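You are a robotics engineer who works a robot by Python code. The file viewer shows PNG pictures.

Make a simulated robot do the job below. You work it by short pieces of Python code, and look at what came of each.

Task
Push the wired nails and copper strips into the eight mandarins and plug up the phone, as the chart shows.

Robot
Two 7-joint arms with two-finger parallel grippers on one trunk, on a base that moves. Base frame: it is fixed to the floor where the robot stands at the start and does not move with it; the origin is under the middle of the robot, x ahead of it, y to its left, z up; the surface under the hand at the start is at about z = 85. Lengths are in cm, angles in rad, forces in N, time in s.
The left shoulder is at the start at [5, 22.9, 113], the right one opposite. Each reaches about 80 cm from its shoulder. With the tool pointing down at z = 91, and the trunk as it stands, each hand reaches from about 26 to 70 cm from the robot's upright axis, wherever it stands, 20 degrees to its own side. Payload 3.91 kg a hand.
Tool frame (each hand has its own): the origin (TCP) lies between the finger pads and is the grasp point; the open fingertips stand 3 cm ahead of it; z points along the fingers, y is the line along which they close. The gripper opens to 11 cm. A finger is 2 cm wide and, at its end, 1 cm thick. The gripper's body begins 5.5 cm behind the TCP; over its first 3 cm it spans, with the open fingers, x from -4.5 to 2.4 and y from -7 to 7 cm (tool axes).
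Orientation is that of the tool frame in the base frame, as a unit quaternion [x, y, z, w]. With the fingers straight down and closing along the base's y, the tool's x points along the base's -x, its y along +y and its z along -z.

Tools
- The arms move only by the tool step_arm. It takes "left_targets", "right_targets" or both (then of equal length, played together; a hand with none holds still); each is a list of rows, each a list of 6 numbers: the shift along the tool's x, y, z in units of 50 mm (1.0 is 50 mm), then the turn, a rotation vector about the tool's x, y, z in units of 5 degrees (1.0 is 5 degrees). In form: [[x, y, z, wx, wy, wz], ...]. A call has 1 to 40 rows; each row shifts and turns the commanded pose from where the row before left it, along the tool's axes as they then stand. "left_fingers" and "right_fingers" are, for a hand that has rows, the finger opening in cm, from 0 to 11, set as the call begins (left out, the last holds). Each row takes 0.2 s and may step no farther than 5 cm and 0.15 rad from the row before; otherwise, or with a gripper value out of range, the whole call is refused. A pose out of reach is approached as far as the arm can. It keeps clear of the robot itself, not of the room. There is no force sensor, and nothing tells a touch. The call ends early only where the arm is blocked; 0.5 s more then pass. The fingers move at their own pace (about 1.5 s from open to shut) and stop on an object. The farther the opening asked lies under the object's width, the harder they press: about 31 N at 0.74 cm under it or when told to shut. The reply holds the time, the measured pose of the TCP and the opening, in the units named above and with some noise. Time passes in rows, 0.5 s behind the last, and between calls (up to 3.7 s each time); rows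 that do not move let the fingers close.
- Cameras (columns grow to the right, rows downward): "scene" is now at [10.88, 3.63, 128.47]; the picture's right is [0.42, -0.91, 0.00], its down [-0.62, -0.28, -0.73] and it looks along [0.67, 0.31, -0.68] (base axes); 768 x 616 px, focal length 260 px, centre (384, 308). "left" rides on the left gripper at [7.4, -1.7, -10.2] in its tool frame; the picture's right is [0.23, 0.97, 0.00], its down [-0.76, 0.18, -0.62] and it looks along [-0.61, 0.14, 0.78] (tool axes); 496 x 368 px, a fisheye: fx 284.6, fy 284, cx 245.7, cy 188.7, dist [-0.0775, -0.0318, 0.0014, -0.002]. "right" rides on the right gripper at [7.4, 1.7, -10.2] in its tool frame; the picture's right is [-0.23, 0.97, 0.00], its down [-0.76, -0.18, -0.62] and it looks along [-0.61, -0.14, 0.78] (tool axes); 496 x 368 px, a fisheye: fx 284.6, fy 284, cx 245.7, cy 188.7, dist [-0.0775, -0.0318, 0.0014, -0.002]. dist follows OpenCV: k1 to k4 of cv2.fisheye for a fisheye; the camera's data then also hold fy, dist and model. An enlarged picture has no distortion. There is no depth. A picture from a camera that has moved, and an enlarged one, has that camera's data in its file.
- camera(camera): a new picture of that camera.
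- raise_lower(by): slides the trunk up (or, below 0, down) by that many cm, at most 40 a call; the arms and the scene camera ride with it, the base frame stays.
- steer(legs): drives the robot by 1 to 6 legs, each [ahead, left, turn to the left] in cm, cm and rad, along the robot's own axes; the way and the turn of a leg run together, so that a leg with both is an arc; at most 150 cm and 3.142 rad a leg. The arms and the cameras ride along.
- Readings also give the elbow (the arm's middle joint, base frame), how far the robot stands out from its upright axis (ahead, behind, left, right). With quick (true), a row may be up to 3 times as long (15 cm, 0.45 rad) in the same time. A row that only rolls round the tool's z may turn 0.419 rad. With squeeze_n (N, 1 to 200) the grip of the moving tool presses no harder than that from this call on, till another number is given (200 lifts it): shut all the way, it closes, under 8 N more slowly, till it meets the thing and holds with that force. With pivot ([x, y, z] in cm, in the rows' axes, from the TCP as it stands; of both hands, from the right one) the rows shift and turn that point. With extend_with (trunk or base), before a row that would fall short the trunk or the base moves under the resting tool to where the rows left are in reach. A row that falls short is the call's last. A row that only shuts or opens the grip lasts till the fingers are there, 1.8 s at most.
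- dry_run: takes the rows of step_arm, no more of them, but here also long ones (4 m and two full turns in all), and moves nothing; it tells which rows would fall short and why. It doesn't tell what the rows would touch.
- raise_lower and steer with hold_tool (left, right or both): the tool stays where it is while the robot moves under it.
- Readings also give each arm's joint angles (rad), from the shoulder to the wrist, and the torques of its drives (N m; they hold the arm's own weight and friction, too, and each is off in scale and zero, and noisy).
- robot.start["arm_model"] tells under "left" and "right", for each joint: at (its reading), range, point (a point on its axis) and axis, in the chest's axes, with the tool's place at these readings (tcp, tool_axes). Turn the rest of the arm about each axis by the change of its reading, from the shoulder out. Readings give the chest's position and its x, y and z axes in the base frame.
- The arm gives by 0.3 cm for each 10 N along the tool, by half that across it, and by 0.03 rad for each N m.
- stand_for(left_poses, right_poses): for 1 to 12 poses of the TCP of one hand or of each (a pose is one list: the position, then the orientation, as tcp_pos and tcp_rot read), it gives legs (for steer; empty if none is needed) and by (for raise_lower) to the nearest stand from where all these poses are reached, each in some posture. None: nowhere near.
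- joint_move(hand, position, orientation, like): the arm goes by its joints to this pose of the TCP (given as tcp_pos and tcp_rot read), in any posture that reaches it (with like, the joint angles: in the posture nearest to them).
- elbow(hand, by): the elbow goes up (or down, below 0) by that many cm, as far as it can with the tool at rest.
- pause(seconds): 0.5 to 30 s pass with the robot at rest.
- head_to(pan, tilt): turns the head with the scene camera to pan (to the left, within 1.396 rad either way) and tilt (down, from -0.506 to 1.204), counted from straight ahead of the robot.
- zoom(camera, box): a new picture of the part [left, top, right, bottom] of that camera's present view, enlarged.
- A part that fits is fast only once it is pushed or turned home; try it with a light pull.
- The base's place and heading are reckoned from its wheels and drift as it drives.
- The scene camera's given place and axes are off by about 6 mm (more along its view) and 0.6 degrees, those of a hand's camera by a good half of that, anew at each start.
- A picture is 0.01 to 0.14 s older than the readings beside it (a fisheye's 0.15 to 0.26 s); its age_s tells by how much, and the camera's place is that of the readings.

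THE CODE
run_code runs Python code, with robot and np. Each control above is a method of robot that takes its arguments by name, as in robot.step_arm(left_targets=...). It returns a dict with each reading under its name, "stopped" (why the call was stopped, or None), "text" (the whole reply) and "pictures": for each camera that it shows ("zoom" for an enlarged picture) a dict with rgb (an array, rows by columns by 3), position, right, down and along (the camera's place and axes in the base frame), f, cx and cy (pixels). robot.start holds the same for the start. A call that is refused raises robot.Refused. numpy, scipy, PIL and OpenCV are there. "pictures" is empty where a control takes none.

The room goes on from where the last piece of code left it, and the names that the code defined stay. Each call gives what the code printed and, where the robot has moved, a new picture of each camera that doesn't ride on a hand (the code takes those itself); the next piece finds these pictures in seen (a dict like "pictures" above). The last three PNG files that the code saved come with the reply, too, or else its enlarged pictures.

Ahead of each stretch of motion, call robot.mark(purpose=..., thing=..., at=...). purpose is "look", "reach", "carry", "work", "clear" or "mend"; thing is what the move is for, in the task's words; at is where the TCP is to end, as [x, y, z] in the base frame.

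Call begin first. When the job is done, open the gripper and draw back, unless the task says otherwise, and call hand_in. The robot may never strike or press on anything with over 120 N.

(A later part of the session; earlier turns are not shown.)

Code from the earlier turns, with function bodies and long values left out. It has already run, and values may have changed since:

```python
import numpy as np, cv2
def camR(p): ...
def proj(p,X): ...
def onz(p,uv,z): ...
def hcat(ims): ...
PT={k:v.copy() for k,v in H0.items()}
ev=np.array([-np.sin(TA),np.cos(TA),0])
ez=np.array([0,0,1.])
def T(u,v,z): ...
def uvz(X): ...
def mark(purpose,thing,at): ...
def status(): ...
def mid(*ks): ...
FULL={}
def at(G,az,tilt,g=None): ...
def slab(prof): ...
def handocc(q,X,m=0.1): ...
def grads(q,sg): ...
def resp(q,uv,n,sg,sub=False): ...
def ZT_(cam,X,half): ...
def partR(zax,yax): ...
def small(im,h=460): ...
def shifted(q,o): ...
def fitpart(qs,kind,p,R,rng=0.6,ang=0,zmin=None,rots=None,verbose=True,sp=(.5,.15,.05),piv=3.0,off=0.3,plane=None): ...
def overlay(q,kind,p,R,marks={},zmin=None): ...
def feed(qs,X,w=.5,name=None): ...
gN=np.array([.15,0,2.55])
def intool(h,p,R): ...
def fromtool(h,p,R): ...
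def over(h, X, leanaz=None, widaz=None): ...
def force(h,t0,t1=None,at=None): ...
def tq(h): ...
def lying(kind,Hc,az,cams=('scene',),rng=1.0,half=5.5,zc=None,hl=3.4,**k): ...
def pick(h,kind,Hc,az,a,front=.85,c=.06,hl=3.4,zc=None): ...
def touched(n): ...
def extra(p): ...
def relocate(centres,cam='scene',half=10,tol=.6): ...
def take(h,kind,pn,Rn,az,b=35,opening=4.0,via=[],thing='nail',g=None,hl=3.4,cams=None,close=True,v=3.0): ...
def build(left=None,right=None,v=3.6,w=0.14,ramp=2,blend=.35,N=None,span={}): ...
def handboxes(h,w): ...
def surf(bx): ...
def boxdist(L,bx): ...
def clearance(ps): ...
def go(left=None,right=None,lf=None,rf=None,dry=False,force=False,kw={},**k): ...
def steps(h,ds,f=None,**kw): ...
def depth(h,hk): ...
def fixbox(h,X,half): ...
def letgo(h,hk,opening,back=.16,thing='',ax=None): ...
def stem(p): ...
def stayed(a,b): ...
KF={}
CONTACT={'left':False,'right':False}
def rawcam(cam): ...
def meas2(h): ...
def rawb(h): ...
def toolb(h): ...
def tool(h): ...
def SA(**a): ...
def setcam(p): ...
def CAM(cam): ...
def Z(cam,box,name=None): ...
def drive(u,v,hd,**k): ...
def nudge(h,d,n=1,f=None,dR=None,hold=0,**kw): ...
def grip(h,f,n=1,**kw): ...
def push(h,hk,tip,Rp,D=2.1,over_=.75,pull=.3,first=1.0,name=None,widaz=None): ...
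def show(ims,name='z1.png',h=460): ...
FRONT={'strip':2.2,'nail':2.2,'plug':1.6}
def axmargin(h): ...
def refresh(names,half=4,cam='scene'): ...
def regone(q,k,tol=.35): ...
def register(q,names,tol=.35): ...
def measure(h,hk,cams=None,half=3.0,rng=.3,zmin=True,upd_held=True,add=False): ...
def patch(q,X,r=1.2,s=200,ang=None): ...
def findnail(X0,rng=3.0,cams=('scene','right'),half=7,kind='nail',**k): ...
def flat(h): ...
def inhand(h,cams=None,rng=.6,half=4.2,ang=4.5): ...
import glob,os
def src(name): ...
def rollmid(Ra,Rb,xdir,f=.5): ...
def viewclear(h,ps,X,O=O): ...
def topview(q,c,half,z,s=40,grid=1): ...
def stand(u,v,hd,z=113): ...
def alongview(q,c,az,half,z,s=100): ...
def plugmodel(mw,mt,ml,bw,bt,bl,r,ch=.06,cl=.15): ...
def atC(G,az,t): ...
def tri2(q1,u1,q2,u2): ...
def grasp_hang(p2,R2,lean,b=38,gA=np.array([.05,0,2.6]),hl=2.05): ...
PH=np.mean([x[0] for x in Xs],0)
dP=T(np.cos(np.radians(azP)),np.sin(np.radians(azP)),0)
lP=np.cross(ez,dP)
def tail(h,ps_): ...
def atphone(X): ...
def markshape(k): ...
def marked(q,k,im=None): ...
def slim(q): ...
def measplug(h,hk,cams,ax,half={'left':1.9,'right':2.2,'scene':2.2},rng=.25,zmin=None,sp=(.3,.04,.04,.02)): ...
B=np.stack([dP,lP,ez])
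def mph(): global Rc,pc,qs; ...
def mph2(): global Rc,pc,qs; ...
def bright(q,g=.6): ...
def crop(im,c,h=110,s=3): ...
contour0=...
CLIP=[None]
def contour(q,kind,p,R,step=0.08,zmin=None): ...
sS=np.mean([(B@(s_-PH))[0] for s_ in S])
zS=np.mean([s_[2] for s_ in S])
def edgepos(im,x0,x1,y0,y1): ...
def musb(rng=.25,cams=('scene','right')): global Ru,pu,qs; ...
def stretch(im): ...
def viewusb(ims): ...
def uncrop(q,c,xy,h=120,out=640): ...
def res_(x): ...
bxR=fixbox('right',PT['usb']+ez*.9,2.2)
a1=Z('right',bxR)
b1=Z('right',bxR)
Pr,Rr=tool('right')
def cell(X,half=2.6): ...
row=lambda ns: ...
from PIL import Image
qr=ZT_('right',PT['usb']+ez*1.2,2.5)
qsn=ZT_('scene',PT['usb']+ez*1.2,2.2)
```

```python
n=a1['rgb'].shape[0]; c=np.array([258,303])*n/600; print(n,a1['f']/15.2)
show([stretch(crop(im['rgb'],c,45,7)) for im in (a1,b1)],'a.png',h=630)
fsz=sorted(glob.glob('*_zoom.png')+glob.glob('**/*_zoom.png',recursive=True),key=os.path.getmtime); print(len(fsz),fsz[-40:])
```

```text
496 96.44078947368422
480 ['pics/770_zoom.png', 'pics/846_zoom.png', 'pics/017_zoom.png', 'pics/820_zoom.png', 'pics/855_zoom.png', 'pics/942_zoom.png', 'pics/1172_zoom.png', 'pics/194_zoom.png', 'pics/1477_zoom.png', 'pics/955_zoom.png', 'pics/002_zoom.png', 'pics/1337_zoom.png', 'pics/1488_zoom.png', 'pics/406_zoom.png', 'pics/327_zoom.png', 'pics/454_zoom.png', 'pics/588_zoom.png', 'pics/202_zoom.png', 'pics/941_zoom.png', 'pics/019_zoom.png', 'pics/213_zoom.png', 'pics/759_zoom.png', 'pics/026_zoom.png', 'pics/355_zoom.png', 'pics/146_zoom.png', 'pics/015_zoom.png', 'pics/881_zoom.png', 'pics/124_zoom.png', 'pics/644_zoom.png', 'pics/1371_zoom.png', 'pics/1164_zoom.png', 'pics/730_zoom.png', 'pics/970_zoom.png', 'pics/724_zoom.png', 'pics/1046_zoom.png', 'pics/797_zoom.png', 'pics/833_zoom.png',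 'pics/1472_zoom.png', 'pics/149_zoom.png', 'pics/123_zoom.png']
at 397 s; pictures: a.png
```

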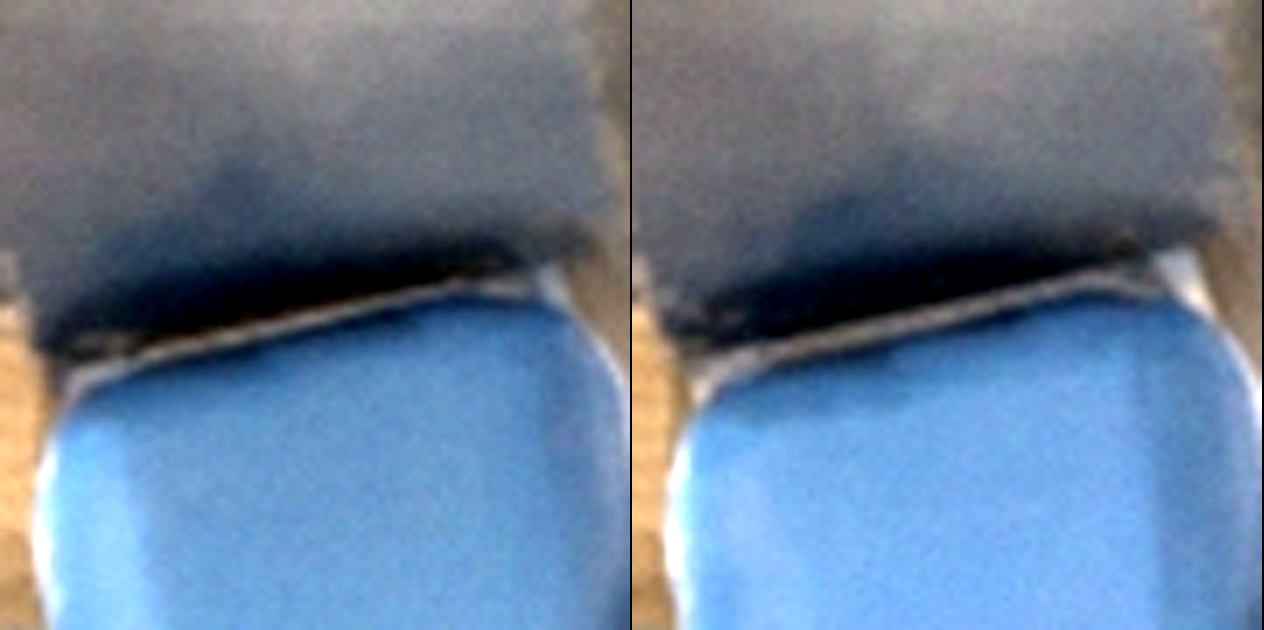

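```python
FULL.clear(); q=ZT_('scene',PH+dP*.3,2.2); k=q['rgb'].shape[0]/600
Xs=onz(q,np.array([1130-750,188.5])*k,zS); Xr=onz(q,np.array([1132-750,388])*k,87.37+.29); print('phone plug: rear edge behind the face by',(Xs-Xr)@dP-sS)
qBefore=ZT_('scene',PT['usb']+ez*.7,2.2)
mark('mend','USB plug in the box: press it home again',Pr)
r=go(right=[(Pr-Rr[:,2]*6-ev*4,Rr),(Pr-Rr[:,2]*3-ev*.5,Rr),(Pr+ez*.1,Rr)],rf=2.3,v=3,ramp=3)
FULL.clear(); c0_=Z('right',bxR); show([bright(c0_,.7),ZT_('scene',PT['usb']+ez*.7,2.2)],h=600)
```

```text
phone plug: rear edge behind the face by 2.280176076362244
clear: hands 33.1 @ 14 {'left': (np.float64(18.4), '4s', 0), 'right': (np.float64(0.0), 'minus', 12)} of 15
right 15 rows; err [ 0.05 -0.02 -0.11] 0.19 deg w 2.3 q [ 1.43  0.04 -1.45  0.88  1.92 -1.15 -0.96] elb [ 32. -32. 108.]
at 401 s; pictures: scene, z1.png
```

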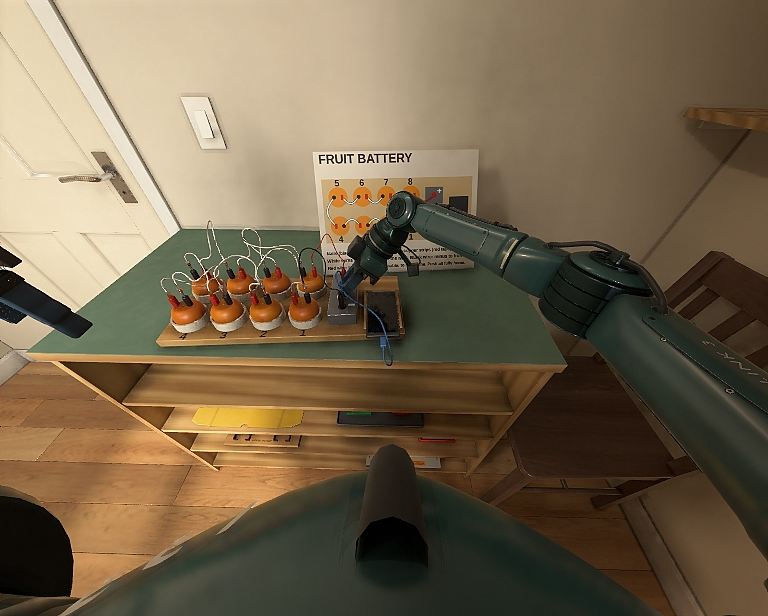

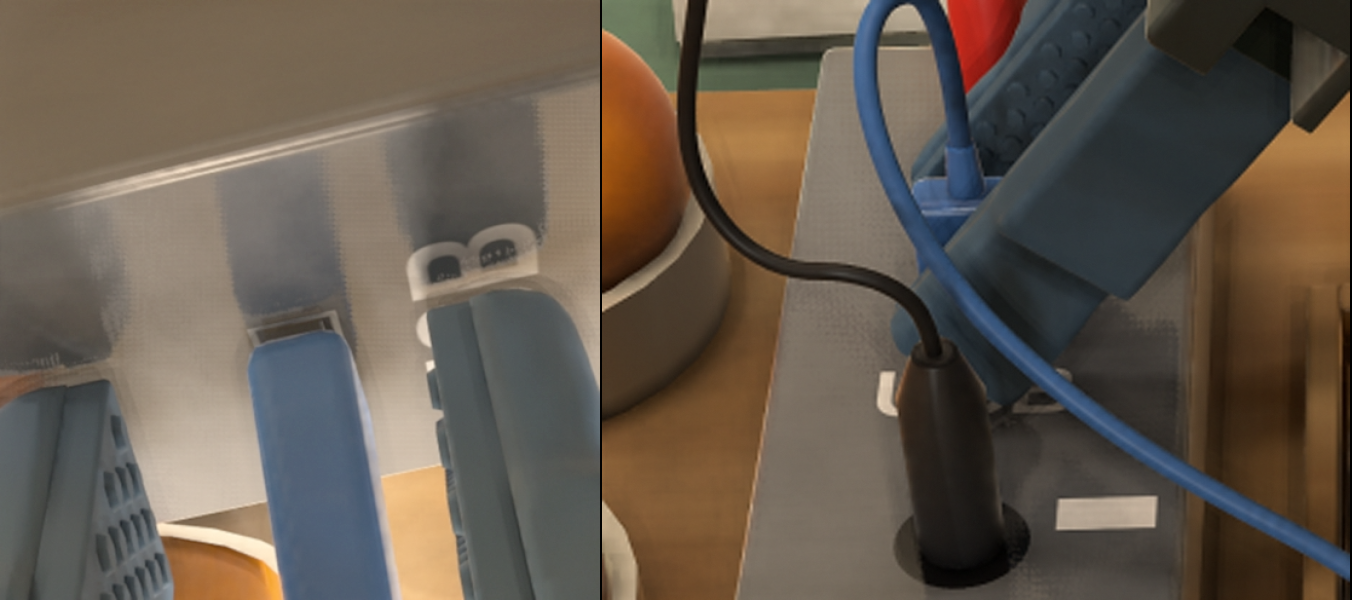

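```python
steps('right',[ez*.36-dP*.22]); FULL.clear(); c1_=Z('right',bxR)
t0=tq('right'); CONTACT['right']=True; grip('right',0); print('F',B@T(*force('right',t0))); c2_=Z('right',bxR)
steps('right',[-ez*.24]*4); print('F',B@T(*force('right',t0))); c3_=Z('right',bxR)
show([bright(c,.7) for c in (c1_,c2_,c3_)],h=600)
```

```text
asked [-0.22 -0.02  0.36] got [-0.21 -0.02  0.33] w 2.32
right grip 0.7
F [-0.39  0.69 -0.58]
  asked [ 0.    0.   -0.96] got [-0.04 -0.02 -0.06] w 0.7
F [ -0.24   3.33 -16.66]
at 403 s; pictures: scene, z1.png
```

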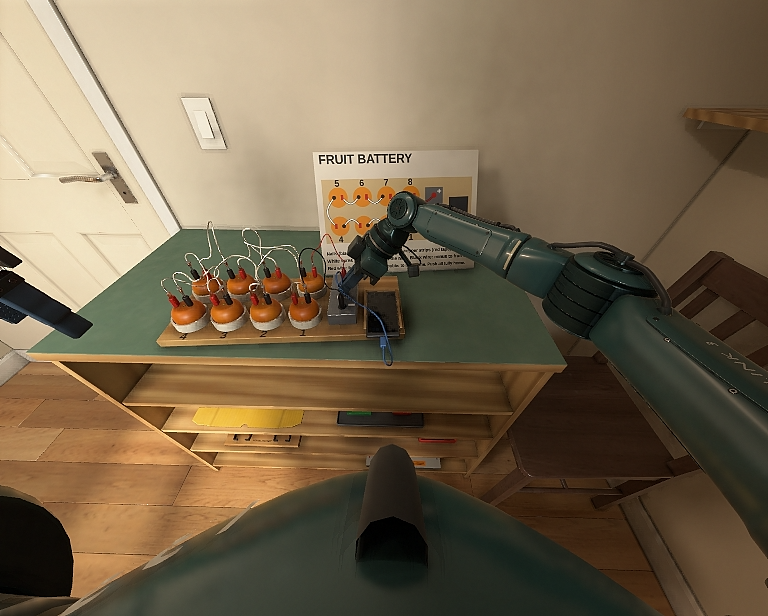

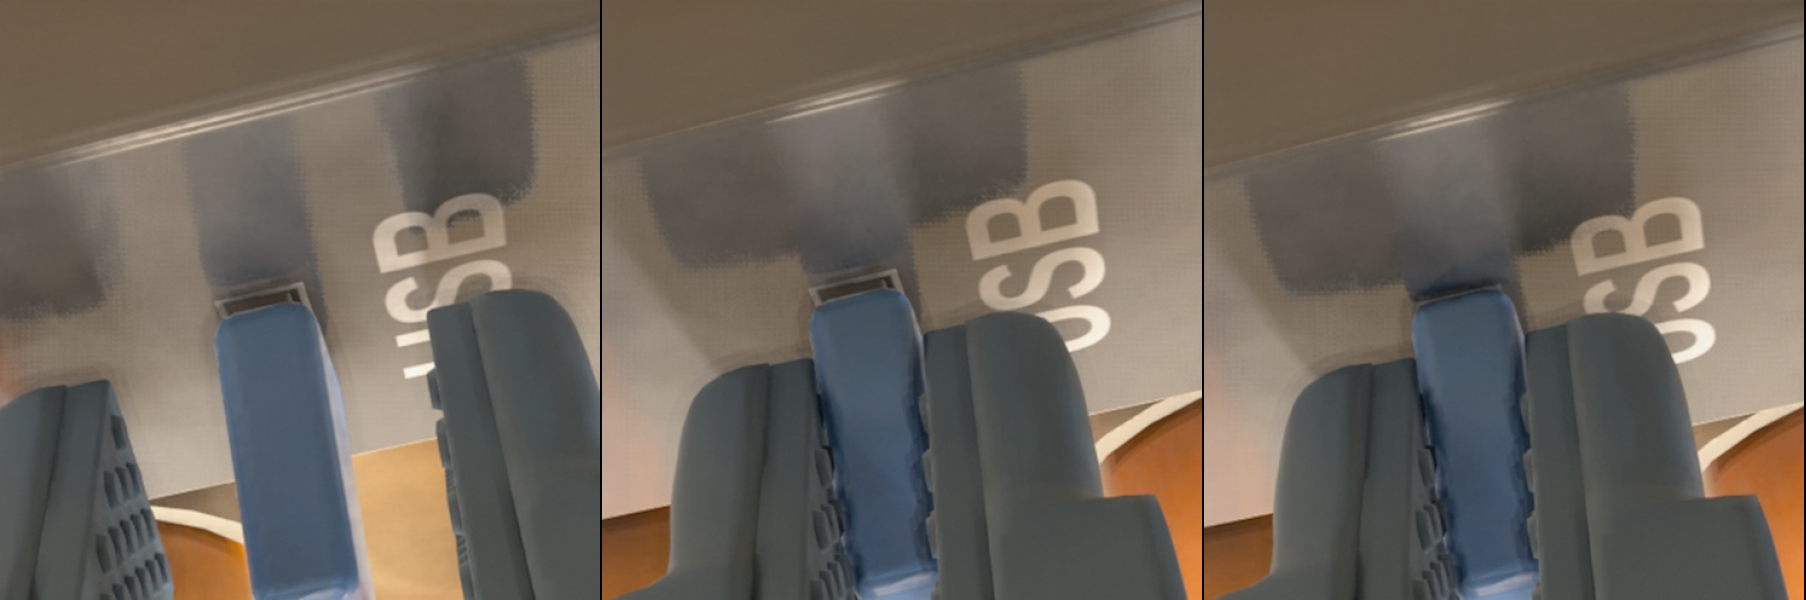

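```python
steps('right',[ez*.23]*3); F=B@T(*force('right',t0)); print('F',F); c4_=Z('right',bxR)
grip('right',2.3); c5_=Z('right',bxR); CONTACT['right']=False; KF.pop('right',None)
show([bright(c,.7) for c in (c3_,c4_,c5_)],h=600)
```

```text
asked [0.   0.   0.69] got [ 0.01 -0.01  0.01] w 0.7
F [-2.07 -0.65 -4.12]
right grip 2.29
at 405 s; pictures: scene, z1.png
```

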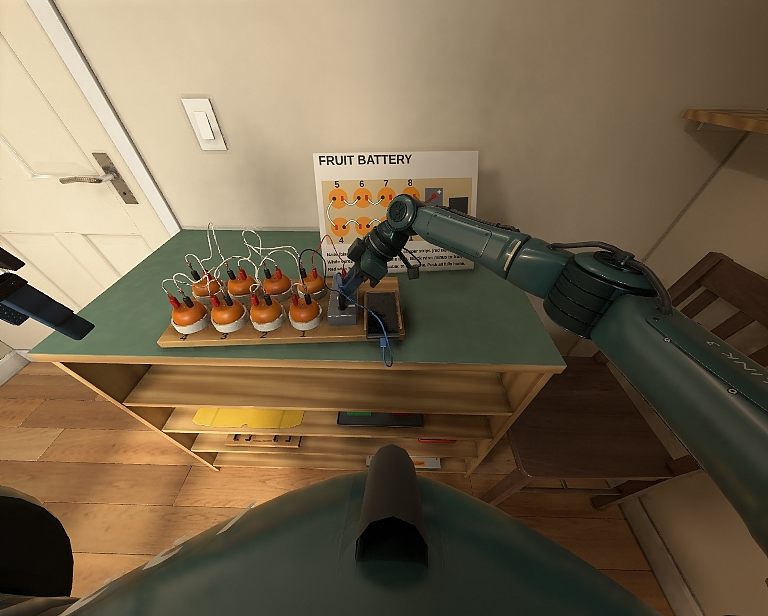

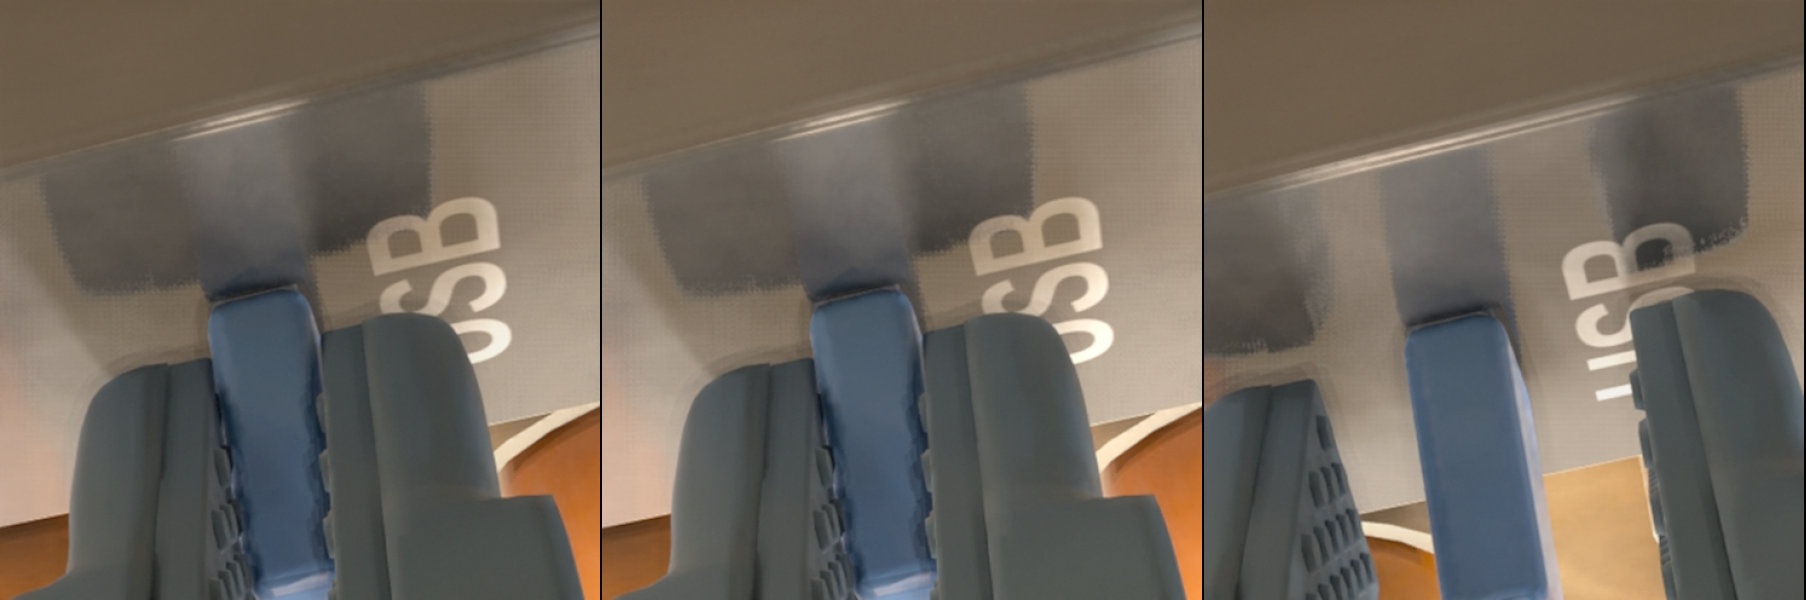

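```python
Pr,Rr=tool('right'); mark('clear','USB plug in the box',Pr-Rr[:,2]*6-ev*4)
r=go(right=[(Pr-Rr[:,2]*3-ev*.5,Rr),(Pr-Rr[:,2]*6-ev*4,Rr)],v=3)
FULL.clear(); ims=[]
for kk in ('plus','usb','minus'):
    X=PT[kk]+(dP*.33 if kk!='usb' else 0)+ez*.6; q=ZT_('right',X,2.0); ims.append(stretch(crop(bright(q,.7),proj(q,X),110,3)))
show(ims,h=640)
```

```text
clear: hands 33.9 @ 0 {'left': (np.float64(18.4), '4s', 0), 'right': (np.float64(0.4), 'usb', 0)} of 6
right 6 rows; err [ 0.07  0.12 -0.02] 0.08 deg w 2.29 q [ 1.48  0.27 -1.4   1.09  1.94 -1.24 -0.93] elb [ 31. -39. 110.]
at 406 s; pictures: scene, z1.png
```

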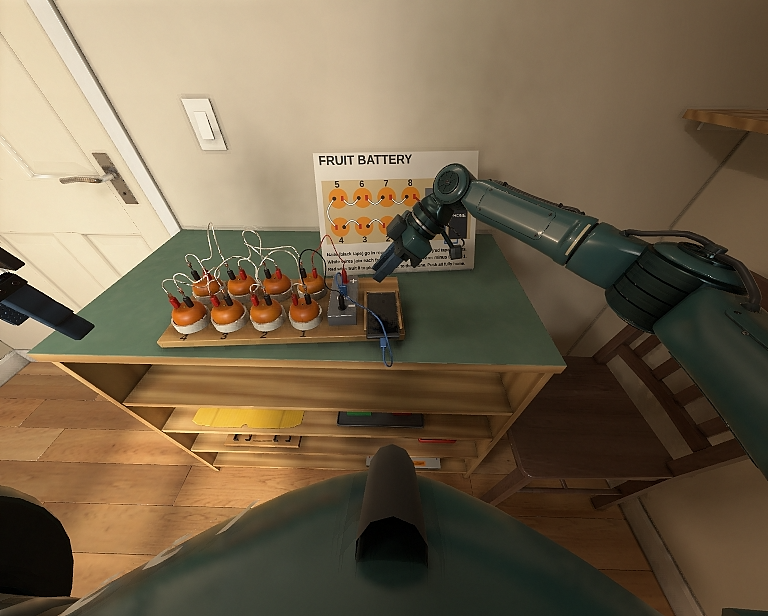

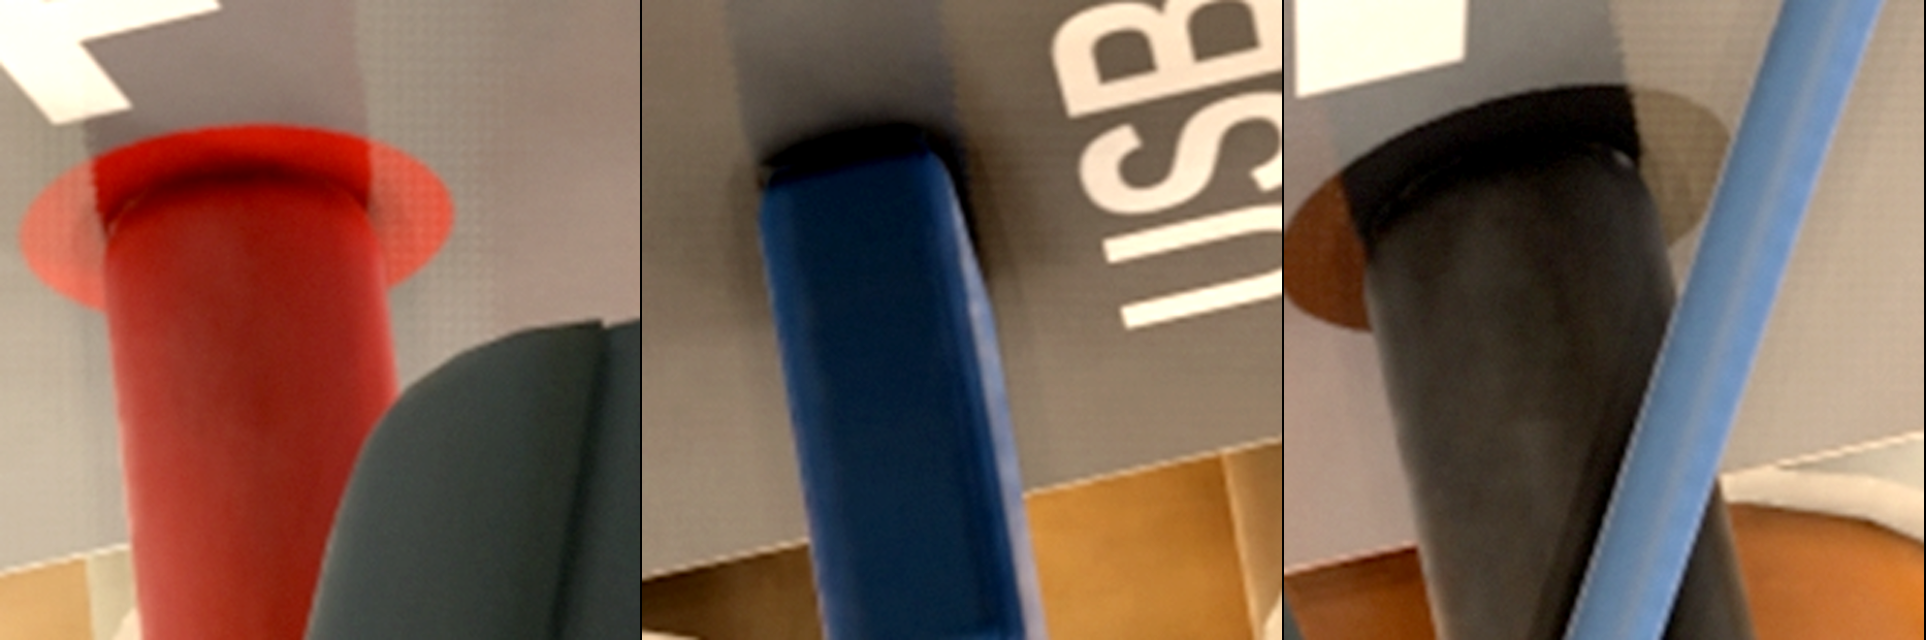

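```python
FULL.clear(); ims=[]
for kk in ('plus','minus'):
    PTs=PT[kk].copy(); PT[kk]=PTs+dP*.33; qq=[]
    for c in ('scene','right'):
        q=ZT_(c,PT[kk]+ez*1.8,3.2); o,s_=regone(q,kk,.4); print(kk,c,round(float(s_),2),o); qq.append(slim(shifted(q,o)))
    CLIP[0]=(PT[kk]+ez*.1,-ez); p,R=fitpart(qq,'plug',PT[kk]-ez*1.55,partR(ez,lP),rng=.2,off=.03,sp=(.2,.03,.01)); 
    print(kk,'body front above the lid',round(float((p+R[:,2]*FRONT['plug']-PT[kk])[2]),2)); ims+=[marked(q,kk,overlay(q,'plug',p,R)) for q in qq]; CLIP[0]=None; PT[kk]=PTs
show(ims)
```

```text
plus scene 0.3 [-2.46 -7.71]
plus right 0.42 [-20.28  11.72]
plug tip [56.16  1.91 88.35] axis [ 0.   -0.01  1.  ] wid az 94.8 inl [(146, 0.76), (49, 0.92)] offs [0.0, 0.0]
plus body front above the lid 0.06
minus scene 0.32 [ 7.09 -9.91]
minus right 0.36 [-20.09   6.66]
plug tip [47.19  1.12 88.33] axis [0. 0. 1.] wid az 94.8 inl [(120, 0.86), (119, 0.82)] offs [0.0, 0.0]
minus body front above the lid 0.04
at 406 s; pictures: z1.png
```

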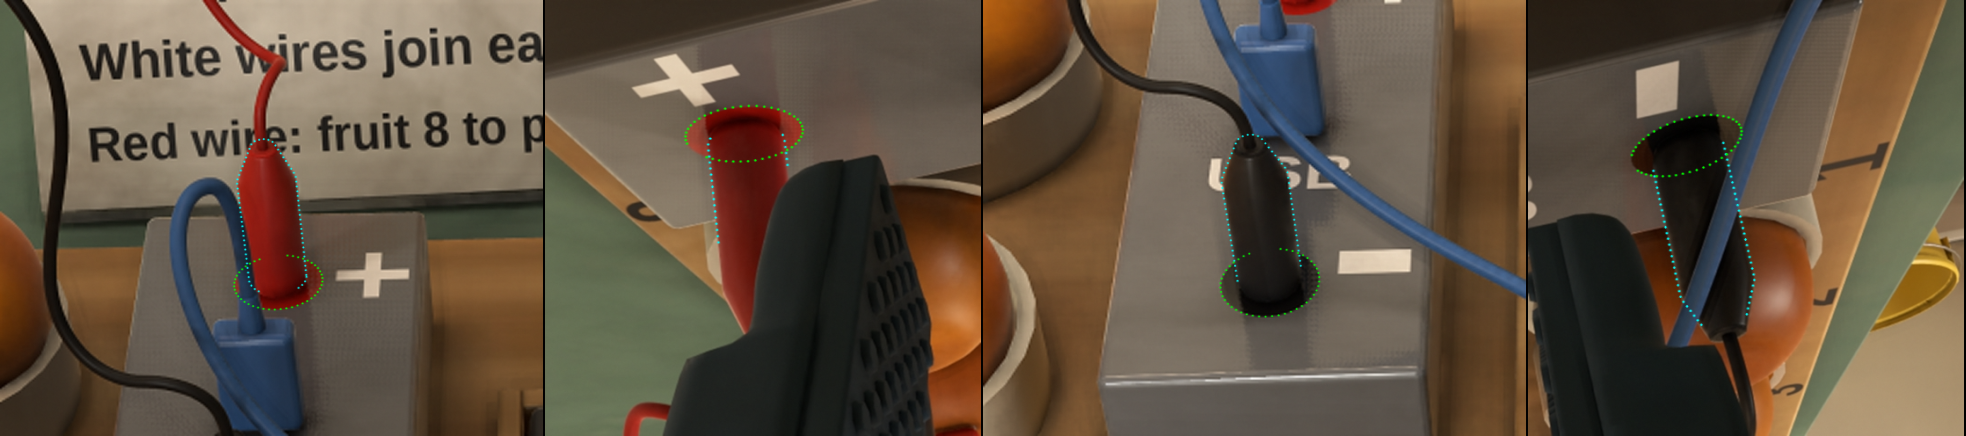

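```python
Rw=[at(T(38,-25,105),-85,-30,gN)]; mark('clear','hands clear of the fruit battery',Rw[-1][0])
r=go(right=Rw,rf=8,v=3.5)
FULL.clear()
for i in range(1,9):
    m=mid('%dn'%i,'%ds'%i); q=ZT_('scene',m+ez*1.8,3.4); im=cv2.GaussianBlur(q['rgb'].astype(np.float32),(0,0),1)
    c=proj(q,m); s=q['f']/((m-q['position'])@camR(q)[:,2]); yy,xx=np.mgrid[:im.shape[0],:im.shape[1]]
    mk=(im[...,1]>.8*im[...,0])&(im[...,2]<.55*im[...,1])&(np.hypot(xx-c[0],yy-c[1])<.8*s)
    st_=np.array([xx[mk].mean()+.5,yy[mk].mean()+.5]); q=shifted(q,st_-proj(q,m+ez*.05)); out=[]
    for kk,kind in (('%dn'%i,'nail'),('%ds'%i,'strip')):
        R0=partR(ez,dP); best=[]
        for dz in np.arange(-2.6,-1.4,.02):
            sc_=0
            for dl in (-.08,-.04,0,.04,.08):
                p=PT[kk]+ez*dz+lP*dl; L,n,_=contour0(q,kind,p,R0,.08,PT[kk][2]+.02); sc_=max(sc_,np.tanh(resp(q,proj(q,L@R0.T+p),n,1.2,True)/8).mean())
            best.append((sc_,dz))
        b=max(best); out.append('%s depth %.2f (%.2f)'%(kk,-b[1],b[0]))
    print(out)
show([ZT_('scene',PT['usb']+ez*.7,2.2),ZT_('scene',T(48,12,92),27)],h=600)
```

```text
clear: hands 38.8 @ 0 {'left': (np.float64(18.4), '4s', 0), 'right': (np.float64(6.8), 'usb', 0)} of 10
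right 10 rows; err [-0.1  -0.08  0.13] 0.13 deg w 8.01 q [ 1.7   0.97 -1.35  1.86  2.08 -1.46 -0.7 ] elb [ 20. -57. 115.]
['1n depth 2.04 (0.57)', '1s depth 2.20 (0.73)']
['2n depth 2.08 (0.72)', '2s depth 2.12 (0.83)']
['3n depth 2.06 (0.67)', '3s depth 2.18 (0.67)']
['4n depth 2.06 (0.65)', '4s depth 2.22 (0.65)']
['5n depth 2.08 (0.71)', '5s depth 2.14 (0.72)']
['6n depth 2.12 (0.71)', '6s depth 2.14 (0.85)']
['7n depth 2.06 (0.68)', '7s depth 2.12 (0.83)']
['8n depth 2.08 (0.56)', '8s depth 2.20 (0.83)']
at 409 s; pictures: scene, z1.png
```

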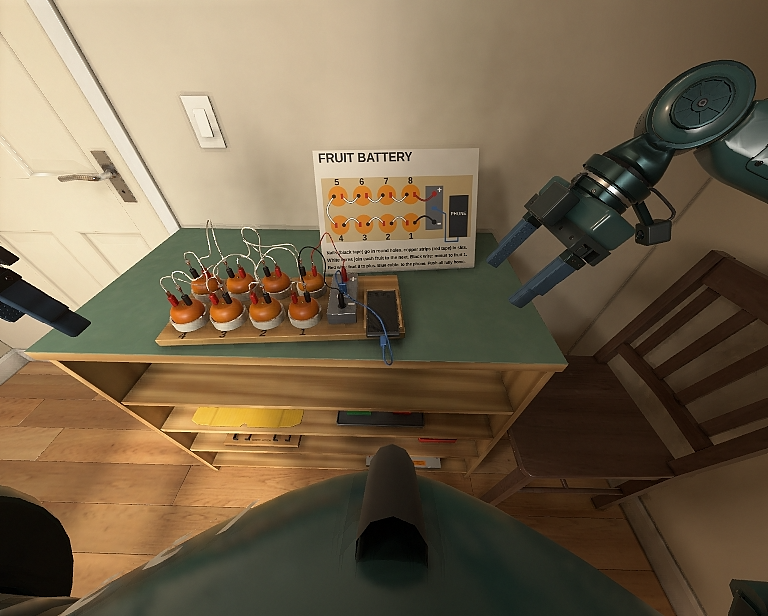

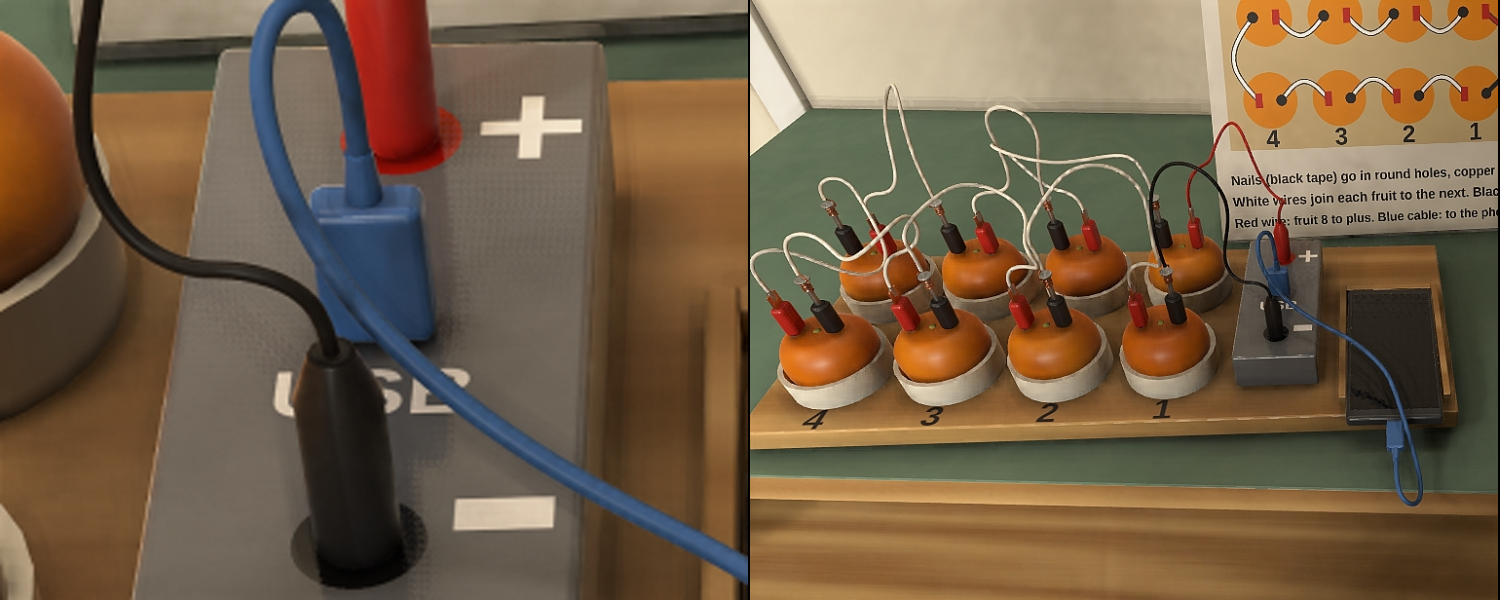

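Request:
hand_in()

```text
Handed in.
```

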